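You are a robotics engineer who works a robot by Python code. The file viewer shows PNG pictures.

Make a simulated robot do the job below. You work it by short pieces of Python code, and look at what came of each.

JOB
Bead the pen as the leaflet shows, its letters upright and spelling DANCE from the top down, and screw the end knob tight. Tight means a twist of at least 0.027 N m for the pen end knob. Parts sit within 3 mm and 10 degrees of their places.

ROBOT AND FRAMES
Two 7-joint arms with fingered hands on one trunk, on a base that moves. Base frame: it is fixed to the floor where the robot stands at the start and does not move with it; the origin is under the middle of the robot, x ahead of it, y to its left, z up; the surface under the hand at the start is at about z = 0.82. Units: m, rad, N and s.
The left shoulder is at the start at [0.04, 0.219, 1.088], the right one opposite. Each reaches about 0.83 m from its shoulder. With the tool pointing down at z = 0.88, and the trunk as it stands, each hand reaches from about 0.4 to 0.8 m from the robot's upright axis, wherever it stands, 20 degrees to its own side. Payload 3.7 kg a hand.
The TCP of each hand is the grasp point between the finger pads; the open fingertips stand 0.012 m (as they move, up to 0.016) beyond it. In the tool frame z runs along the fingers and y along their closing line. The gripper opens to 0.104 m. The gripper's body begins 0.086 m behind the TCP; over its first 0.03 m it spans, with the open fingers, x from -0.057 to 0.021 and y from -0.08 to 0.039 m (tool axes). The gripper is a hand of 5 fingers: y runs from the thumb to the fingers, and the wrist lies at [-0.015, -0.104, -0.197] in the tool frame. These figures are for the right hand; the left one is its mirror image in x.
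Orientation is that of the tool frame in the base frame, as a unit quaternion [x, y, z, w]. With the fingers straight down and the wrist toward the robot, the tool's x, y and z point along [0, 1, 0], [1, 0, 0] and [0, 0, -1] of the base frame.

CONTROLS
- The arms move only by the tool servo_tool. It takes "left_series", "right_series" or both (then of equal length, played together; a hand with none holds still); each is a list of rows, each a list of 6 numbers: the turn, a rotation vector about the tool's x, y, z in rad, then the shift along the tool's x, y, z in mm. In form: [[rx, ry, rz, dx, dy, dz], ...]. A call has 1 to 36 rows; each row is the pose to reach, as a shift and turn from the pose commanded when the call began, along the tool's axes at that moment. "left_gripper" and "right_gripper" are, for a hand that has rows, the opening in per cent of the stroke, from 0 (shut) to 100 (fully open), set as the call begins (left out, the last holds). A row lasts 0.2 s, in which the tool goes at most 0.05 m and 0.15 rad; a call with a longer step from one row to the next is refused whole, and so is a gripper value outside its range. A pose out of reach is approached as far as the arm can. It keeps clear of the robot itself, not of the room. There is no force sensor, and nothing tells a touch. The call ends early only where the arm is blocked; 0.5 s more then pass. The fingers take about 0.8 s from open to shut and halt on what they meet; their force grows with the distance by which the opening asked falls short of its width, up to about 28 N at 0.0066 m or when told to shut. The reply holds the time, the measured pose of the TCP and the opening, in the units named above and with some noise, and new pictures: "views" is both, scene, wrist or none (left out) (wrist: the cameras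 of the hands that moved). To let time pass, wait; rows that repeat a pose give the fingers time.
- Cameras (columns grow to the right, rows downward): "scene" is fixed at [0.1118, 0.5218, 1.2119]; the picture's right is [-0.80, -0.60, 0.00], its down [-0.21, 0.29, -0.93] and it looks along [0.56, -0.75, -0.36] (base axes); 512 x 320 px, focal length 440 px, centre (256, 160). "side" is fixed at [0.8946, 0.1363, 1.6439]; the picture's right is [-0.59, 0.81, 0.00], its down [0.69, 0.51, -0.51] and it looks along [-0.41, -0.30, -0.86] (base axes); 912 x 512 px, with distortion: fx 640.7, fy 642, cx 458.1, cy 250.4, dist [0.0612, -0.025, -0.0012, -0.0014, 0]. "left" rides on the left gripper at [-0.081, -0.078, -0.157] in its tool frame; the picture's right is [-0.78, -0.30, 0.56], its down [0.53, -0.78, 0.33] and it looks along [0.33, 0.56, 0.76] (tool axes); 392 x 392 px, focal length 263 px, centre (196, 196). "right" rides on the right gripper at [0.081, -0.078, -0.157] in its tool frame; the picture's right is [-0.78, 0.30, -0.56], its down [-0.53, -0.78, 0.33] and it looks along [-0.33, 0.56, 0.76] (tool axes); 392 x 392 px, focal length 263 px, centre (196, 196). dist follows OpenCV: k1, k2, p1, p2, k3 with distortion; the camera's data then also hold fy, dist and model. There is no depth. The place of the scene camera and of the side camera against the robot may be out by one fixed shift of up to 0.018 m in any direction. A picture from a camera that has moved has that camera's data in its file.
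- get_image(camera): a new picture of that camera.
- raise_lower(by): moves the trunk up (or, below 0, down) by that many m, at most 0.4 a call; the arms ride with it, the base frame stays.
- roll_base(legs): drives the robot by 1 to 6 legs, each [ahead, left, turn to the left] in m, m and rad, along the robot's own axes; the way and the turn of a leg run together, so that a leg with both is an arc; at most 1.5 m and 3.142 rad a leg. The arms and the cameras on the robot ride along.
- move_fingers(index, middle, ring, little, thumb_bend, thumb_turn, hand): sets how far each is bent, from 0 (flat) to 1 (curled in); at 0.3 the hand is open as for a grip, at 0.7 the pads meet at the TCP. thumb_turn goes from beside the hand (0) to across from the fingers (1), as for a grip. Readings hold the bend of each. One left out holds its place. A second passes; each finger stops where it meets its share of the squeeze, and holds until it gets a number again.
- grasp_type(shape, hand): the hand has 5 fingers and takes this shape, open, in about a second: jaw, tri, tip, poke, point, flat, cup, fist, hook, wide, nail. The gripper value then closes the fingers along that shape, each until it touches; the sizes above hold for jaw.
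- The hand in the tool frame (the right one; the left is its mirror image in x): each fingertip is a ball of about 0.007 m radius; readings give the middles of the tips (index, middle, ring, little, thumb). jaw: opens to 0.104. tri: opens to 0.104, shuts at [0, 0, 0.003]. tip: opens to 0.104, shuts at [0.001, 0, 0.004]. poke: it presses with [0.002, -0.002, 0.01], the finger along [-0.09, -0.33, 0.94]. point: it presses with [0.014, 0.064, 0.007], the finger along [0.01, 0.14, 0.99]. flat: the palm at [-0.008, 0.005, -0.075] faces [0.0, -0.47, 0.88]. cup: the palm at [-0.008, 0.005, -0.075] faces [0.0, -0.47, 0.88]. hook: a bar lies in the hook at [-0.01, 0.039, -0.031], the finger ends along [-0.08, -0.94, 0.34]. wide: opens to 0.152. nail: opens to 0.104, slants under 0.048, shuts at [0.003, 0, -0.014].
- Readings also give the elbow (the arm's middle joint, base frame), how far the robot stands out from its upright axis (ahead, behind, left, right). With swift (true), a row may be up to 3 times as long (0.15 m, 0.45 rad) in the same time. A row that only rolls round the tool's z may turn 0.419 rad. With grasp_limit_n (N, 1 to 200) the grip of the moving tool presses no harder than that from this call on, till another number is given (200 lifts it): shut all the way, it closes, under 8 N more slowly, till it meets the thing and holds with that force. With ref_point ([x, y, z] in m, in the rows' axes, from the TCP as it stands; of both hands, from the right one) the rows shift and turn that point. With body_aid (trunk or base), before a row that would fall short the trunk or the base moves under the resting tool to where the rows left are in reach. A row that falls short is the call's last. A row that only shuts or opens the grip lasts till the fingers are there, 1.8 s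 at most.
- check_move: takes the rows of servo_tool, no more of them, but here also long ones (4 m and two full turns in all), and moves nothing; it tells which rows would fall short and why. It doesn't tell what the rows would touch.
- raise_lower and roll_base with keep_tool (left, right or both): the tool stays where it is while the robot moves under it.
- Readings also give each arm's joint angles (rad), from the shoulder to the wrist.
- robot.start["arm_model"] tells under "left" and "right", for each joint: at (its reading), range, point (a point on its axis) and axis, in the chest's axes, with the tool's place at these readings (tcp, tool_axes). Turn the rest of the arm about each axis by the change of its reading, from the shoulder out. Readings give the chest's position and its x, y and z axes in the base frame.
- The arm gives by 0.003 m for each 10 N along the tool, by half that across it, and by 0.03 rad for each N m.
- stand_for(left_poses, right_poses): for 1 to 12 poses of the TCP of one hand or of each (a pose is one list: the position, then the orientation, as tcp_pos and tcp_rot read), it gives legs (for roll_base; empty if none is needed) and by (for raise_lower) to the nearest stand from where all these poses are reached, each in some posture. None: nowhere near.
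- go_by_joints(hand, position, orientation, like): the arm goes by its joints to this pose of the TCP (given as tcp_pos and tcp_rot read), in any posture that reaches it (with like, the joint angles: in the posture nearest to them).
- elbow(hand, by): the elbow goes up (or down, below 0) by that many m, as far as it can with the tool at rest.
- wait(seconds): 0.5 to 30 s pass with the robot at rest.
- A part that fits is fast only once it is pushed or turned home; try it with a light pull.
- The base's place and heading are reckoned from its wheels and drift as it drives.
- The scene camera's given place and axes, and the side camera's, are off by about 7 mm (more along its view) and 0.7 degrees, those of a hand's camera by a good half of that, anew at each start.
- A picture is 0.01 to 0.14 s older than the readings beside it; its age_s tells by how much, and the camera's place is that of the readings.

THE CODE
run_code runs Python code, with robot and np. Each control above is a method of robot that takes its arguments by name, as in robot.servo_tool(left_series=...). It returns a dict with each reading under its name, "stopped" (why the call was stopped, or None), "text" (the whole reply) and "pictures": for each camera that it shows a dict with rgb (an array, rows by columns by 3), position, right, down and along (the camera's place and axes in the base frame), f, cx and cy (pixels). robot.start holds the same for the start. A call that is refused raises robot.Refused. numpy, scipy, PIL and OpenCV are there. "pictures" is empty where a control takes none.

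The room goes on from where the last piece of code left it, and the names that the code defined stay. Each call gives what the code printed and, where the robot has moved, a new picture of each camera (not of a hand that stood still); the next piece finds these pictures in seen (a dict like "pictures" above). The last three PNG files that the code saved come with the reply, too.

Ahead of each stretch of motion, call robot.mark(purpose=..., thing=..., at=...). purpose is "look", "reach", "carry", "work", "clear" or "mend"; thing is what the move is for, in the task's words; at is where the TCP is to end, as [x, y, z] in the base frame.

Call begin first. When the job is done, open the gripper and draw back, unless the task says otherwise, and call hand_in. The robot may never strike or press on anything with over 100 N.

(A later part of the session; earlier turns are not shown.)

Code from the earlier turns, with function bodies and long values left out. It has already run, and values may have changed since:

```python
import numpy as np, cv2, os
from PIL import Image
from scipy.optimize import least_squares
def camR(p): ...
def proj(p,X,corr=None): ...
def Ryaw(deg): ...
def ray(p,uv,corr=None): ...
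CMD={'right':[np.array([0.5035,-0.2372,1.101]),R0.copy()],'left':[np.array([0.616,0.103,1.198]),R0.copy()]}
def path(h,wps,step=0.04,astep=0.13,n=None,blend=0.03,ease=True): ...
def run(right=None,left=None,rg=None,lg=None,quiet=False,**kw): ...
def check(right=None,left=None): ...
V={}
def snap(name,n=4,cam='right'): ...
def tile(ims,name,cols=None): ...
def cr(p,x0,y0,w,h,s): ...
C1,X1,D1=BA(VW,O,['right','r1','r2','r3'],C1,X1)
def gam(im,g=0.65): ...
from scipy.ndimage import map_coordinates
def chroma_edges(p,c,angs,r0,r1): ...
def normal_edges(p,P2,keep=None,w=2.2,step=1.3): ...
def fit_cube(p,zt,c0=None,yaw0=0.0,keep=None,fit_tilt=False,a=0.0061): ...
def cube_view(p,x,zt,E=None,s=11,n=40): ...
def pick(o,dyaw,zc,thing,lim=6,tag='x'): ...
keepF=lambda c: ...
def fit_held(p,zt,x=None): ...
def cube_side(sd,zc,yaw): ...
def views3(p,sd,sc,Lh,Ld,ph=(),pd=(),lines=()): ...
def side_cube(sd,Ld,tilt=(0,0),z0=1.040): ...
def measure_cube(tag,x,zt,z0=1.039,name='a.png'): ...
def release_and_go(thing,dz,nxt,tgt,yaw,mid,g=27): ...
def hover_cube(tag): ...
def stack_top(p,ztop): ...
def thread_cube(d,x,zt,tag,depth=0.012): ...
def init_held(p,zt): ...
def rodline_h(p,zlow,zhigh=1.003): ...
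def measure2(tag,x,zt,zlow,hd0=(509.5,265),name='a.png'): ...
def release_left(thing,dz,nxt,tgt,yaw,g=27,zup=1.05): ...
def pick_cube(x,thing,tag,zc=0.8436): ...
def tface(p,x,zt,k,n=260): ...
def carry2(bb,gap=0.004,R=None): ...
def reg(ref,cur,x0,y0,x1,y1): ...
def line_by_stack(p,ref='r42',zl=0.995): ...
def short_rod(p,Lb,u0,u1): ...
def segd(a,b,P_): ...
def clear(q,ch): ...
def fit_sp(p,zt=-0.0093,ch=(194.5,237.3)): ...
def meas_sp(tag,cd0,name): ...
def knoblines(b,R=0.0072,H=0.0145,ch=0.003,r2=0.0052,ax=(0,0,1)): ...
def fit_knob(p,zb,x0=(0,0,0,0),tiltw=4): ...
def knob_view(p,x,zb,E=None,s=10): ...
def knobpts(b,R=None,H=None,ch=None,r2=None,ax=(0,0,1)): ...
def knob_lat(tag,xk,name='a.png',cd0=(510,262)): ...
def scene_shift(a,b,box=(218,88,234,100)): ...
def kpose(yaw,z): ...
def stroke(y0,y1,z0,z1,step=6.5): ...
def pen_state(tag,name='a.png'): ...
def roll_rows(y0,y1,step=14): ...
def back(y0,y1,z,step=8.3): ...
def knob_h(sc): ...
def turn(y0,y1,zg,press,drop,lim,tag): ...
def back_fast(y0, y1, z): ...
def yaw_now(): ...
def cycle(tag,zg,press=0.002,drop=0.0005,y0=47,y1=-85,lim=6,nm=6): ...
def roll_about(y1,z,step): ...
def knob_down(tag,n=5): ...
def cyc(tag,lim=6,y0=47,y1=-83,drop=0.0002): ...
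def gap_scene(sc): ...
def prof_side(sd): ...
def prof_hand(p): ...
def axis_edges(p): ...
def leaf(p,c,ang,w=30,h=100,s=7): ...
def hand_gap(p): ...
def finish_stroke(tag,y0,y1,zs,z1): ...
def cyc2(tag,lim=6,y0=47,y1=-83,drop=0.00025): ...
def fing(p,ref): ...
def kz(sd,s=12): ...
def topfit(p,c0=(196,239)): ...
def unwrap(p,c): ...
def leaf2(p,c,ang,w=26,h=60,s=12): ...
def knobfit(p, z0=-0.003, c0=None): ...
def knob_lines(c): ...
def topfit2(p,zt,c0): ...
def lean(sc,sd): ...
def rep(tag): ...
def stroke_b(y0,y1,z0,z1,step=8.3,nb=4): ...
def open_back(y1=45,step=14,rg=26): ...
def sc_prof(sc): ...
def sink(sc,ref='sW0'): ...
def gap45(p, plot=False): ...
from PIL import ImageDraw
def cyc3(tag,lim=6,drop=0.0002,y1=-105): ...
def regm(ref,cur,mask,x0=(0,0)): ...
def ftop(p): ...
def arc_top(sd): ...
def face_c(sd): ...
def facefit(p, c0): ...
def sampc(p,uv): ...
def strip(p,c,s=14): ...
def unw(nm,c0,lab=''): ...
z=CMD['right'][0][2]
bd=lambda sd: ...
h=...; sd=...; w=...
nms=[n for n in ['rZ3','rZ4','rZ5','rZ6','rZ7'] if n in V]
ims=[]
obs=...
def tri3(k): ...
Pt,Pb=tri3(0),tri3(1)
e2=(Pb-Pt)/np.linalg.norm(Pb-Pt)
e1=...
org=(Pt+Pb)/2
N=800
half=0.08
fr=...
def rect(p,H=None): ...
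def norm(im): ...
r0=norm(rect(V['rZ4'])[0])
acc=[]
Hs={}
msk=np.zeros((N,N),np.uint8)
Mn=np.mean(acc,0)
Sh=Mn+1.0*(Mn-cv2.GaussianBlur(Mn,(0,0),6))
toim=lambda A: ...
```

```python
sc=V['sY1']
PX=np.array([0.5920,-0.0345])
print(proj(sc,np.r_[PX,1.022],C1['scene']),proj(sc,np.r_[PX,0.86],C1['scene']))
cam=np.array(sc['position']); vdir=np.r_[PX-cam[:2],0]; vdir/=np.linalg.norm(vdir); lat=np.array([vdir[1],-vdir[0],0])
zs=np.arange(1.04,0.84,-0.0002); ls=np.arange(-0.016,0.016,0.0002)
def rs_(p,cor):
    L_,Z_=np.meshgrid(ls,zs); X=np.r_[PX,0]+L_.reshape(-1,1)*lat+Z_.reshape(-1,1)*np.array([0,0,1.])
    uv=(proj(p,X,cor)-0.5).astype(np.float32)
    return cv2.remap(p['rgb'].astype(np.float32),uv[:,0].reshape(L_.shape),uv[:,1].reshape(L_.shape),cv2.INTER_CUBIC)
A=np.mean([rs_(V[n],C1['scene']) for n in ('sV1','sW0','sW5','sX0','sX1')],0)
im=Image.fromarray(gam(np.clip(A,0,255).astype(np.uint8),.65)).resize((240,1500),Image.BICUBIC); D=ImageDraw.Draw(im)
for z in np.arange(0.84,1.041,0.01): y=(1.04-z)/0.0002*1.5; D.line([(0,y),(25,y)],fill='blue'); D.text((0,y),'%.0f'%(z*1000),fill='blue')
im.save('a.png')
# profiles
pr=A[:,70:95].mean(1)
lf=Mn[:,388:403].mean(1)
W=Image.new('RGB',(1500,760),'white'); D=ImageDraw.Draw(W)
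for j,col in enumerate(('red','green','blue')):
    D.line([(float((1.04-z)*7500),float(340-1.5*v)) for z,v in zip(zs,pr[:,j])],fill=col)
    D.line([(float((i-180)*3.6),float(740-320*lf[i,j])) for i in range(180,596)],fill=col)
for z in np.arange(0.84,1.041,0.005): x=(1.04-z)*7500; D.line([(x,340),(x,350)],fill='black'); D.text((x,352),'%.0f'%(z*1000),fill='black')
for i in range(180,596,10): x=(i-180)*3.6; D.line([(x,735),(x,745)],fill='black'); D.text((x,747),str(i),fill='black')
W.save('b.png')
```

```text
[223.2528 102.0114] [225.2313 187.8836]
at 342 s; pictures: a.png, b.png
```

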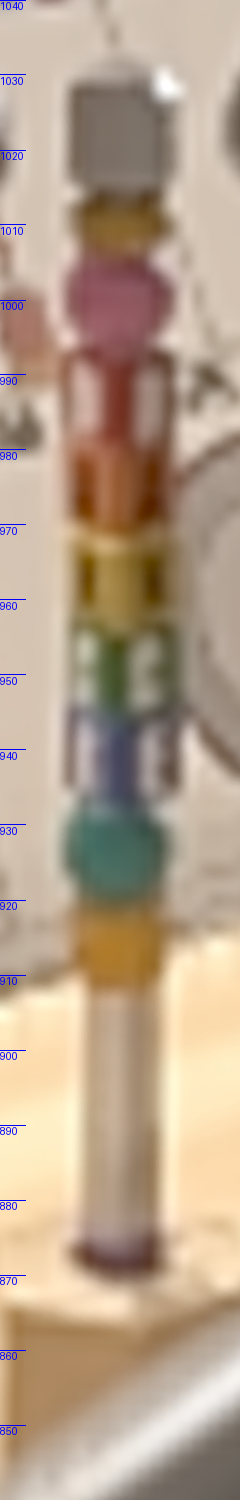

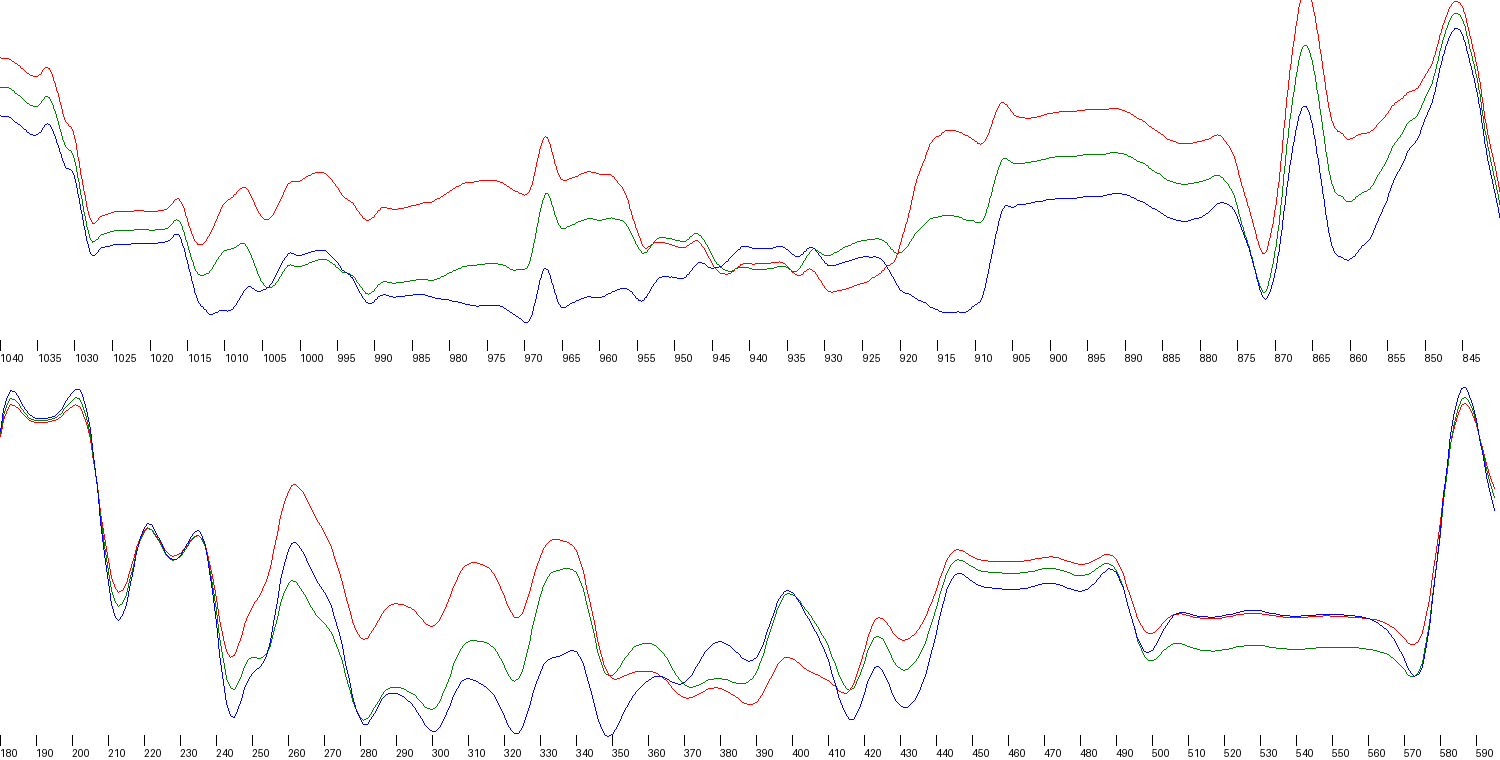

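```python
def rect2(p,o,half,N,H=None):
    U_,W_=np.meshgrid(np.arange(N)*1.0,np.arange(N)*1.0)
    if H is not None: U_,W_=H[0,0]*U_+H[0,1]*W_+H[0,2],H[1,0]*U_+H[1,1]*W_+H[1,2]
    X=o+(((U_+.5)/N*2-1)*half).reshape(-1,1)*e1+(((W_+.5)/N*2-1)*half).reshape(-1,1)*e2
    uv=(proj(p,X,C1['right'])-0.5).astype(np.float32)
    im=cv2.remap(p['rgb'].astype(np.float32),uv[:,0].reshape(N,N),uv[:,1].reshape(N,N),cv2.INTER_CUBIC,borderMode=cv2.BORDER_REPLICATE)
    return im,((uv>1)&(uv<390)).all(1).reshape(N,N)
nrm=np.cross(e1,e2)
def onleaf(p,uv):
    c,d=ray(p,uv,C1['right']); return c+d*((org-c)@nrm)/(d@nrm)
O11=onleaf(V['rZ0'],(35,120)); O10=onleaf(V['rZ0'],(250,113)); print(O11,O10)
cand=[]
for k,p in V.items():
    if k[0]!='r' or p['rgb'].shape[0]!=392 or 'dist' in p: continue
    try:
        Y=(O11-np.array(p['position']))@camR(p)
        if Y[2]<0.05: continue
        a=proj(p,O11-0.025*e2,C1['right']); b=proj(p,O11+0.03*e2,C1['right'])
        if min(a.min(),b.min())>6 and max(a.max(),b.max())<386: cand.append((round(float(np.linalg.norm(a-b))),k))
    except Exception as e: pass
print(sorted(cand,reverse=True))
best=[k for _,k in sorted(cand,reverse=True)[:12]]
tile([gam(np.clip(rect2(V[k],O11,0.045,450)[0],0,255).astype(np.uint8)[:,100:350],.7) for k in best],'a.png',6)
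tile([gam(cr(V['s55'],210,92,28,36,14),.7),gam(cr(V['d55'],495,262,28,36,14),.7),gam(cr(V['r54'],160,210,56,56,9),.7),gam(cr(V['r57'],150,215,56,56,9),.7)],'b.png')
```

```text
[0.7924 0.0174 0.8531] [ 0.777  -0.2954  0.9328]
[(70, 'r49b'), (70, 'r49a'), (62, 'r48'), (58, 'r49c'), (55, 'r45b'), (55, 'r45a'), (51, 'r7'), (51, 'r44'), (50, 'r6'), (50, 'r45c'), (49, 'r5'), (48, 'r37b'), (48, 'r37a'), (45, 'r36'), (44, 'rZ2'), (44, 'r8'), (44, 'r4'), (44, 'r37c'), (44, 'r3'), (43, 'rT1'), (43, 'rT0'), (42, 'rZ1'), (42, 'rZ0'), (39, 'rW3'), (38, 'r20'), (38, 'r12'), (37, 'rel5'), (37, 'rel'), (37, 'r54'), (37, 'r53'), (36, 'r52'), (36, 'r11'), (35, 'r9'), (35, 'r60'), (35, 'r59'), (35, 'r51'), (35, 'r50'), (35, 'r47'), (35, 'r43'), (35, 'r39'), (35, 'r35'), (35, 'r29'), (35, 'r25'), (35, 'r19'), (35, 'r10'), (34, 'r58'), (34, 'r57'), (34, 'r46'), (34, 'r42'), (34, 'r38'), (34, 'r34'), (34, 'r33'), (34, 'r32'), (34, 'r28'), (34, 'r24'), (34, 'r23'), (34, 'r18'), (32, 'r2'), (31, 'rk4p'), (31, 'rk4g'), (31, 'rk4'), (31, 'rk2g'), (31, 'rk2'), (31, 'rk1g'), (31, 'rk1'), (31, 'rk0g'), (31, 'rk0'), (31, 'rX1'), (31, 'rX0'), (31, 'rW5'), (31, 'rW2b'), (31, 'rW2'), (31, 'rW1'), (31, 'rW0'), (31, 'r67g'), (31, 'r65g'), (31, 'r64'), (31, 'r1'), (30, 'r0'), (29, 'rV1'), (29, 'rV0'), (29, 'rU1')]
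at 342 s; pictures: a.png
```

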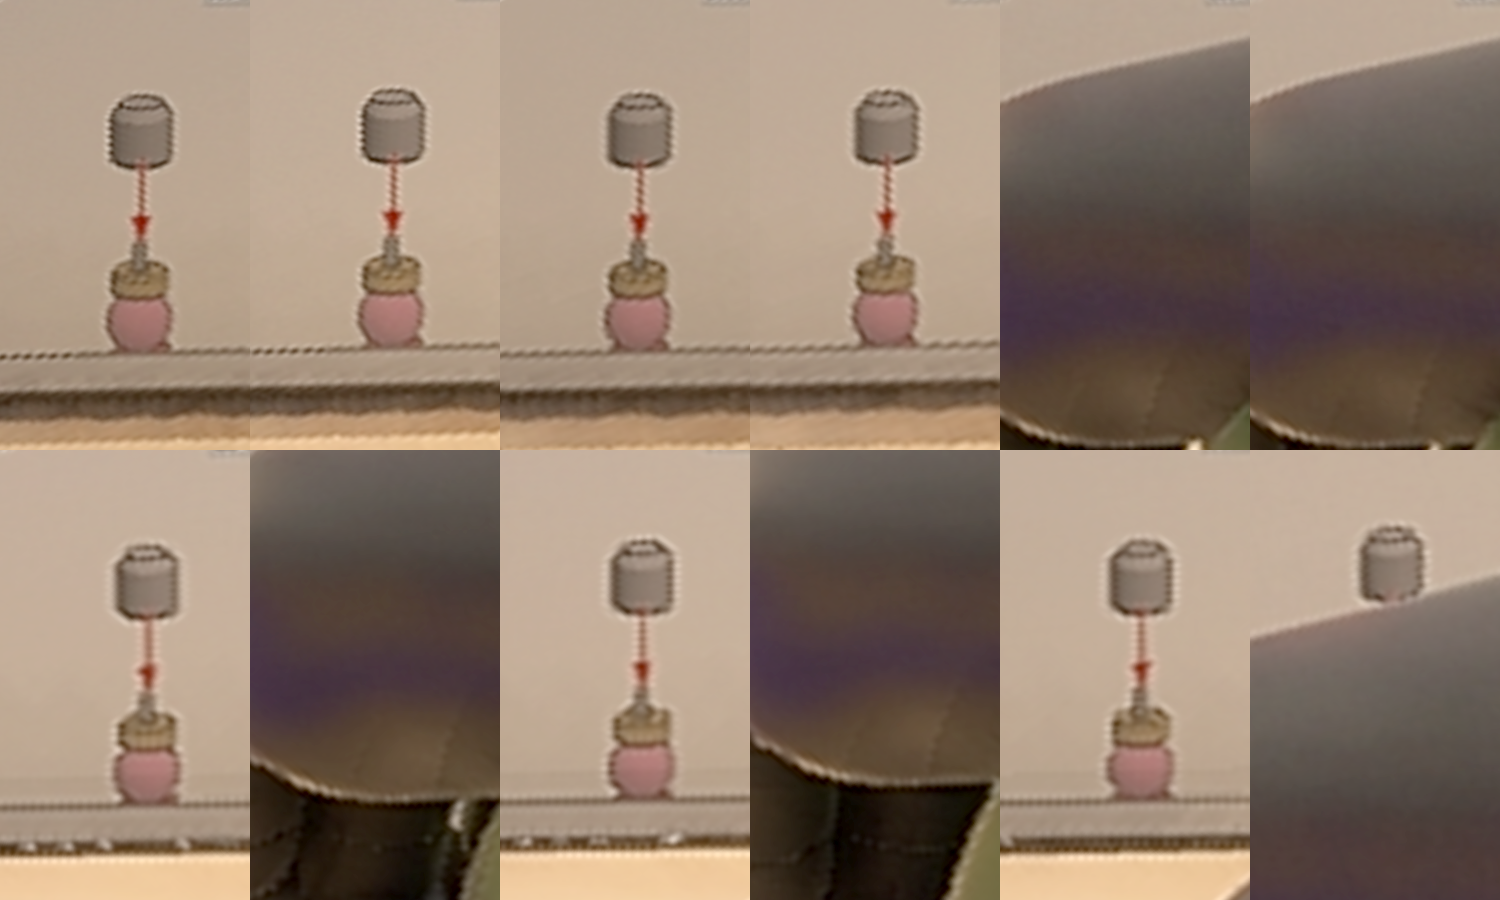

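```python
def stack(O,half,N,names,box,ref=None,sig=2.5):
    x0,y0,x1,y1=box; acc=[]; used=[]
    def nrmz(im): return im/np.median(im[y0:y1,x0-20:x1+20].reshape(-1,3),0)
    r0=nrmz(rect2(V[names[0]],O,half,N)[0]); b=cv2.GaussianBlur(r0,(0,0),sig)
    for nm in names:
        im,ok=rect2(V[nm],O,half,N)
        if not ok[y0:y1,x0:x1].all(): continue
        a=cv2.GaussianBlur(nrmz(im),(0,0),sig); mg=min(x0,y0,N-x1,N-y1,70)
        m=cv2.matchTemplate(a[y0-mg:y1+mg,x0-mg:x1+mg],b[y0:y1,x0:x1],cv2.TM_CCOEFF_NORMED); j,i=np.unravel_index(m.argmax(),m.shape)
        if m.max()<0.85: continue
        yy,xx=np.mgrid[y0:y1:2,x0:x1:2]; T=b[yy,xx]; yc=(y0+y1)/2; L=(y1-y0)/2
        def f(x):
            X_=xx+x[0]+x[2]*(yy-yc)/L; Y_=yy+x[1]+x[3]*(yy-yc)/L
            return np.concatenate([(map_coordinates(a[:,:,k],[Y_,X_],order=1)-T[:,:,k]).ravel() for k in range(3)])
        x=least_squares(f,[i-mg+.01,j-mg+.01,0.01,0.01]).x
        H=np.array([[1,x[2]/L,x[0]-x[2]*yc/L],[0,1+x[3]/L,x[1]-x[3]*yc/L]])
        acc.append(nrmz(rect2(V[nm],O,half,N,H)[0])); used.append(nm)
    print(used); return np.mean(acc,0)
S11=stack(O11,0.045,600,['r49b','r49a','r48','r49c','r7','r6','r5','r4','r3','r8','rZ2','rZ1','rZ0','rT1','rT0','rW3'],(265,105,380,460))
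cand=[]
for k,p in V.items():
    if k[0]!='r' or p['rgb'].shape[0]!=392: continue
    Y=(org-np.array(p['position']))@camR(p)
    if Y[2]<0.05: continue
    a=proj(p,Pt,C1['right']); b=proj(p,Pb,C1['right'])
    if min(a.min(),b.min())>6 and max(a.max(),b.max())<386: cand.append((round(float(np.linalg.norm(a-b))),k))
print(sorted(cand,reverse=True)[:30])
best=[k for _,k in sorted(cand,reverse=True)[:14]]
tile([gam(np.clip(rect2(V[k],org,0.045,600)[0],0,255).astype(np.uint8)[:,230:370],.7) for k in best],'b.png',14)
im=Image.fromarray(cv2.resize(toim(S11[100:480,250:400]),None,fx=3,fy=3,interpolation=cv2.INTER_CUBIC)); D=ImageDraw.Draw(im)
for y in range(100,480,10): D.line([(0,(y-100)*3),(30,(y-100)*3)],fill='blue'); D.text((32,(y-100)*3-5),str(y),fill='blue')
im.save('a.png')
```

```text
['r49b', 'r49a', 'r48', 'r49c', 'r7', 'r6', 'r5', 'r4', 'r3', 'r8', 'rZ2', 'rZ1', 'rZ0', 'rT1', 'rT0', 'rW3']
[(78, 'r27b'), (78, 'r27a'), (74, 'r49b'), (74, 'r49a'), (69, 'r27c'), (69, 'r26'), (67, 'r48'), (64, 'r22b'), (64, 'r22a'), (63, 'r49c'), (62, 'r44'), (61, 'r45c'), (59, 'r22c'), (59, 'r21'), (57, 'rU0'), (57, 'rT7b'), (57, 'rT7'), (56, 'rZ7'), (55, 'rT6'), (54, 'rZ6'), (52, 'rT5'), (52, 'r8'), (52, 'r4'), (52, 'r3'), (51, 'rZ5'), (50, 'rZ4'), (50, 'rT4'), (48, 'rZ3'), (48, 'rT3'), (48, 'r61')]
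at 342 s; pictures: b.png, a.png
```

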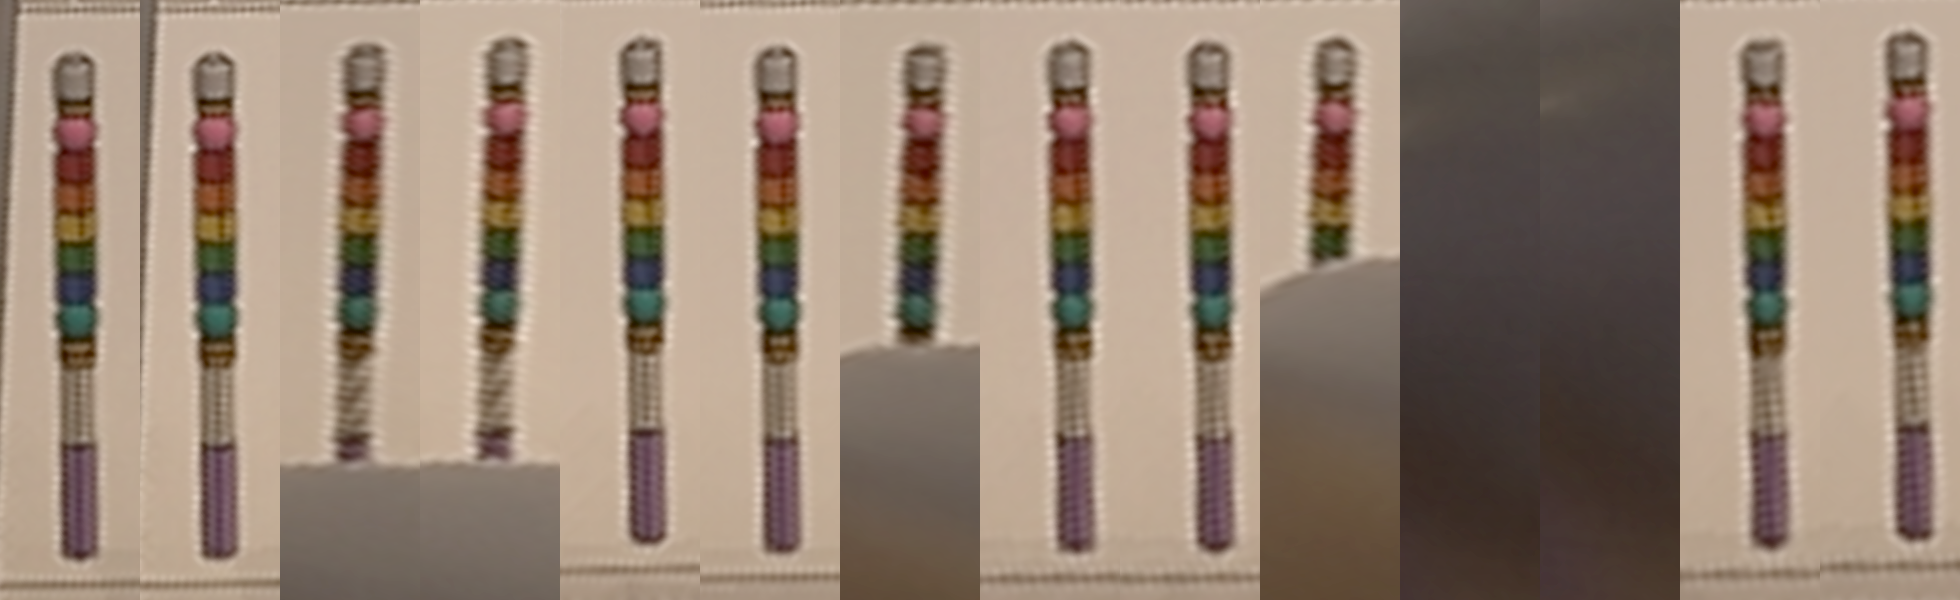

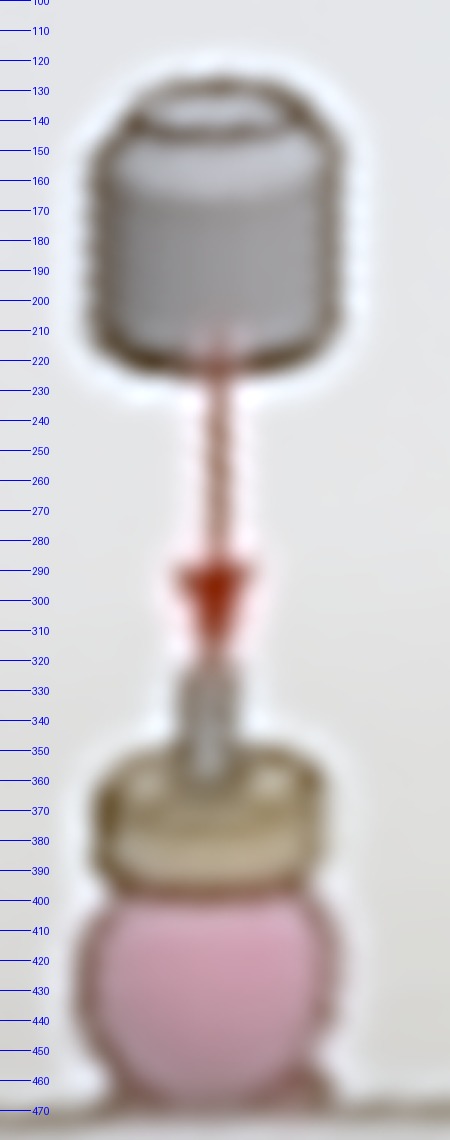

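```python
S12=stack(org,0.06,800,['r27b','r27a','r27c','r26','r22b','r22a','r22c','r21','r49a','r49b'],(345,140,440,540))
im=Image.fromarray(cv2.resize(toim(S12[130:470,340:450]),None,fx=4,fy=4,interpolation=cv2.INTER_CUBIC)); D=ImageDraw.Draw(im)
for y in range(130,470,10): D.line([(0,(y-130)*4),(30,(y-130)*4)],fill='blue'); D.text((32,(y-130)*4-5),str(y),fill='blue')
im.save('a.png')
xc=int(np.argmin(cv2.GaussianBlur(S12[250:400].mean((0,2))[None],(0,0),8)[0][350:440]))+350; print(xc)
lf=S12[:,xc-6:xc+7].mean(1)
W=Image.new('RGB',(1600,420),'white'); D=ImageDraw.Draw(W)
for j,col in enumerate(('red','green','blue')): D.line([(float((i-140+.5)*5),float(380-320*lf[i,j])) for i in range(140,460)],fill=col)
for i in range(140,460,10): x=(i-140)*5; D.line([(x,385),(x,395)],fill='black'); D.text((x,397),str(i),fill='black')
W.save('b.png')
pk=np.clip(S12[:,:,0]-S12[:,:,1]-0.1,0,None)*np.clip(S12[:,:,2]-0.3,0,None)
# rows where the round beads are widest
wd=(1-S12[:,xc-32:xc+33].mean(2)).clip(0,None); side=np.r_[wd[:,:12].sum(1)+wd[:,-12:].sum(1)]
for a,b in ((215,255),(400,440)):
    s=side[a:b]-np.min(side[a:b]); s=np.clip(s-0.4*s.max(),0,None); print('widest',(s*(np.arange(a,b)+.5)).sum()/s.sum())
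```

```text
['r27b', 'r27a', 'r27c', 'r26', 'r22b', 'r22a', 'r22c', 'r21', 'r49a', 'r49b']
406
widest 232.53853851809987
widest 418.7433597500387
at 342 s; pictures: a.png, b.png
```

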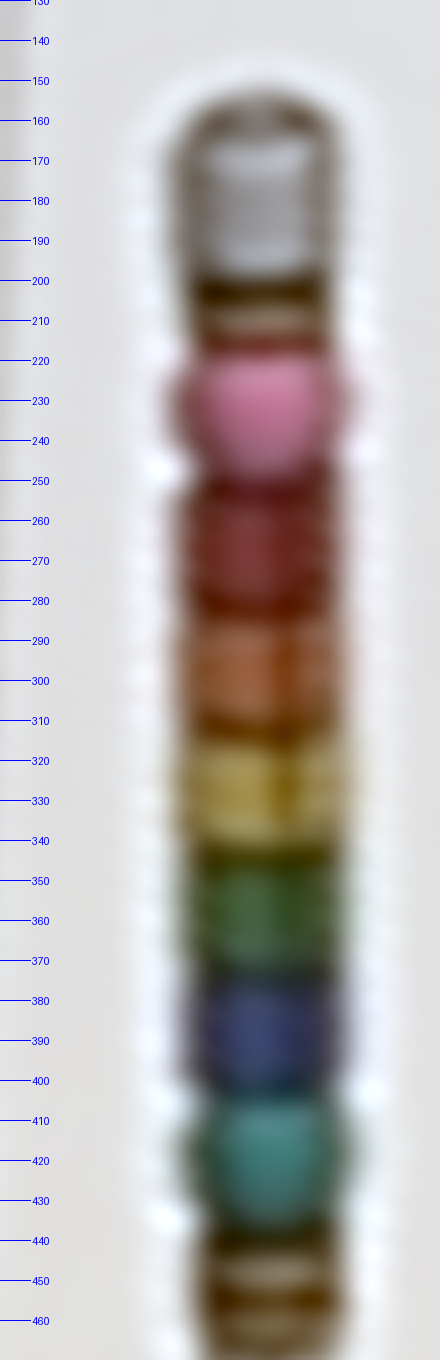

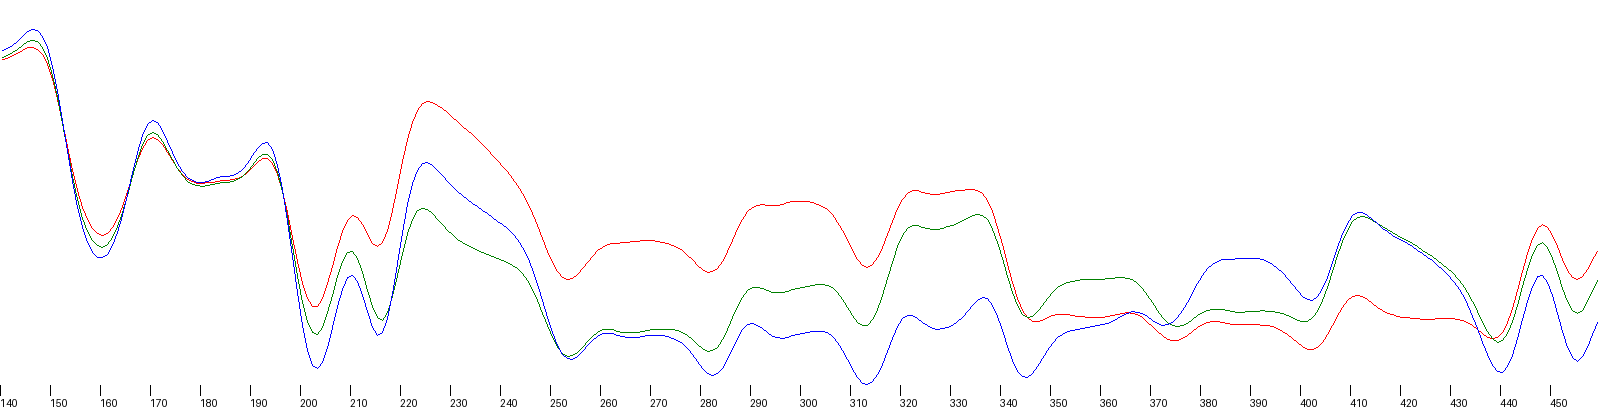

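```python
def rs2(p,cor,px,z1=1.04,z0=0.975,st=0.0001):
    cam=np.array(p['position']); vd=np.r_[px-cam[:2],0]; vd/=np.linalg.norm(vd); la=np.array([vd[1],-vd[0],0])
    L_,Z_=np.meshgrid(np.arange(-0.012,0.012,st),np.arange(z1,z0,-st)); X=np.r_[px,0]+L_.reshape(-1,1)*la+Z_.reshape(-1,1)*np.array([0,0,1.])
    uv=(proj(p,X,cor)-0.5).astype(np.float32)
    A=cv2.remap(p['rgb'].astype(np.float32),uv[:,0].reshape(L_.shape),uv[:,1].reshape(L_.shape),cv2.INTER_CUBIC)
    im=Image.fromarray(gam(np.clip(A,0,255).astype(np.uint8),.65)); D=ImageDraw.Draw(im)
    for z in np.arange(z0,z1+1e-6,0.005): y=(z1-z)/st; D.line([(0,y),(25,y)],fill='blue'); D.text((0,y),'%.0f'%(z*1000),fill='blue')
    return im
P0=np.array([0.591,-0.0352])
tile([rs2(V['s55'],C1['scene'],P0),rs2(V['s57'],C1['scene'],P0),rs2(V['sV1'],C1['scene'],PX),rs2(V['d55'],C1['side'],P0),rs2(V['dZ0'],C1['side'],PX),rs2(V['r54'],C1['right'],P0),rs2(V['r57'],C1['right'],P0),rs2(V['rZ0'],C1['right'],PX)],'a.png')
```

```text
at 342 s; pictures: a.png
```

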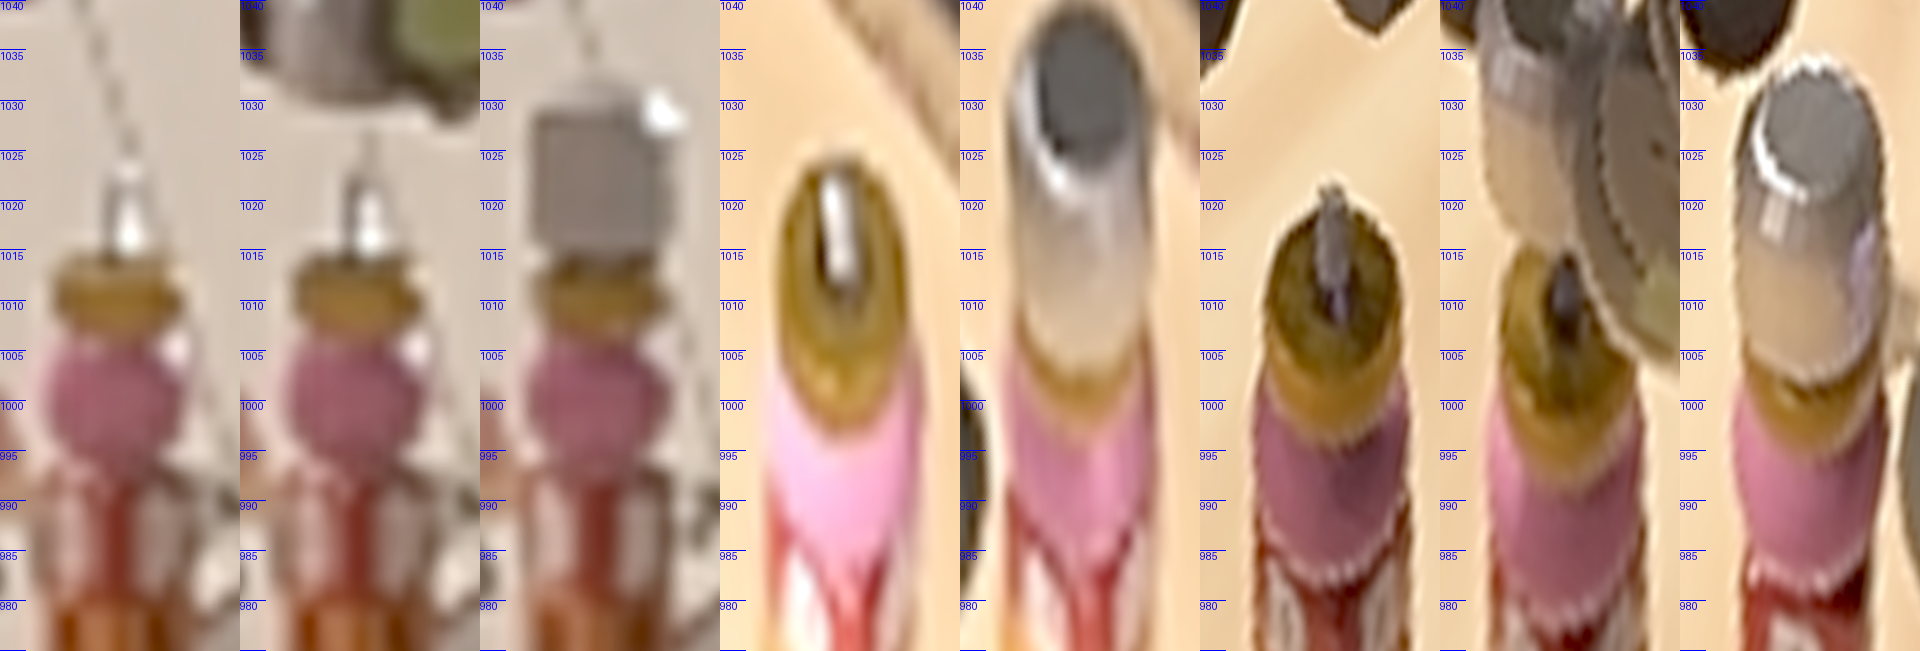

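```python
p0,Rc=CMD['right']
end=np.array([0.53,-0.15,1.10])
robot.mark(purpose='clear',thing='pen end knob',at=[float(x) for x in end])
pts=[(p0.copy(),Rc.copy())]+path('right',[(p0+[0,0,0.06],Rc),(end,Ryaw(-35))],step=0.018,blend=0.03)
print(len(pts),np.round([q[0] for q in pts],3)); print(check(pts)[:200])
ok=check(pts).startswith('every row')
if ok:
    r=run(pts,rg=70)
    sc=snap('sF',6,'scene'); sd=snap('dF',6,'side'); p=snap('rF',6)
    print(lean(sc,sd),bd(sd))
    tile([gam(cr(sc,195,88,60,120,7),.7),cr(sd,475,250,60,110,7.6),Image.fromarray(gam(p['rgb'],.75)).resize((840,840),Image.BICUBIC)],'a.png')
```

```text
14 [[ 0.592 -0.033  1.022]
 [ 0.592 -0.033  1.031]
 [ 0.592 -0.033  1.047]
 [ 0.592 -0.033  1.064]
 [ 0.59  -0.036  1.078]
 [ 0.585 -0.047  1.084]
 [ 0.577 -0.061  1.087]
 [ 0.569 -0.076  1.089]
 [ 0.561 -0.091  1.091]
 [ 0.554 -0.105  1.093]
 [ 0.546 -0.12   1.095]
 [ 0.538 -0.135  1.098]
 [ 0.533 -0.145  1.099]
 [ 0.53  -0.15   1.1  ]]
every row is in reach
right fingertips at the last pose, as now bent (base frame): [[0.541, -0.147, 1.098], [0.533, -0.163, 1.098], [0.513, -0.168, 1.167], [0.504, -0.177, 1.172], [0.519, -0.145, 1.1]
t 346.8 stopped None
right [ 0.53   -0.15    1.1022] rpy [ -0.1    0.05 -34.82] w 0.0714 q [2.244, 0.567, -1.939, 1.99, -1.658, 1.6, -1.216]
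  tips [[0.0087, 0.043, 0.0041], [-0.0093, 0.0431, 0.0045], [-0.0244, -0.0069, -0.0558], [-0.0369, -0.0081, -0.0614], [-0.0002, -0.0451, 0.003]] bend [0.42, 0.42, 0.95, 0.96, 0.43, 0.99]
  chest [0.0705, 0.0008, 1.1779] base [0.0656, -0.0005, -0.003] elbow [0.3327, -0.3711, 1.3438]
  meas-cmd mm [-0.  -0.   2.2]
(array([ 0.0507, -0.048 ]), array([-0.0061,  0.0192]), array([-0.0314,  0.0122]), array([0.0027, 0.0093])) (array([0.01, 0.01]), array([0.01, 0.01]))
at 347 s; pictures: scene, right, side
```

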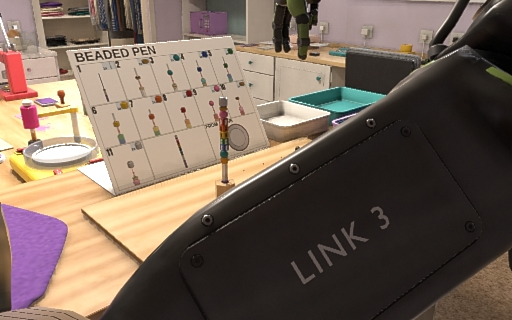

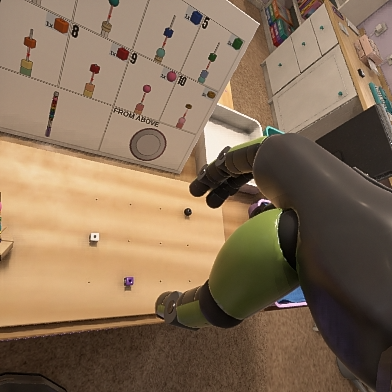

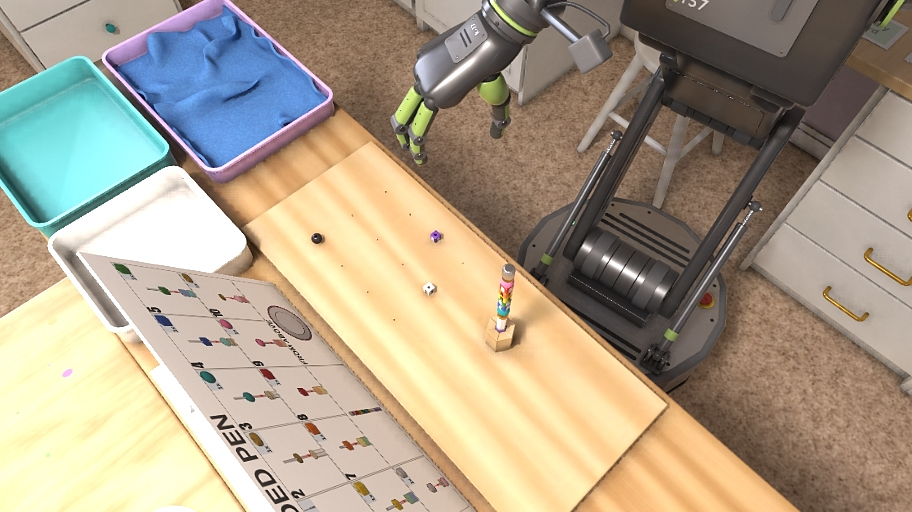

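```python
p=V['rZ7']
up=Image.fromarray(gam(p['rgb'],.75)).resize((392*6,392*6),Image.BICUBIC).rotate(72,center=(155*6,252*6),resample=Image.BICUBIC).crop((130*6,190*6,180*6,310*6))
up2=Image.fromarray(gam(V['rZ0']['rgb'],.75)).resize((392*6,392*6),Image.BICUBIC).rotate(72,center=(155*6,252*6),resample=Image.BICUBIC).crop((130*6,190*6,180*6,310*6))
tile([gam(cr(V['sF'],200,88,50,120,6),.7),cr(V['dF'],485,255,42,100,7.2),up,up2],'final.png')
```

```text
at 347 s; pictures: final.png
```

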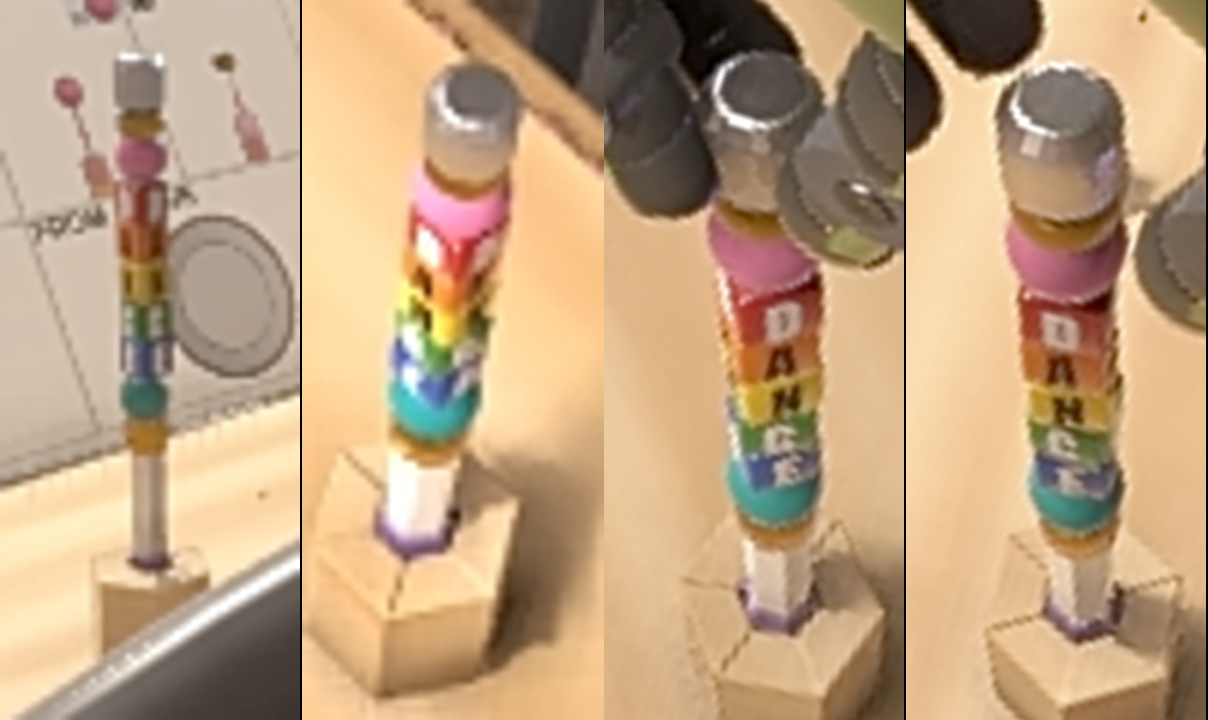

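Request:
hand_in()

```text
Handed in.
```

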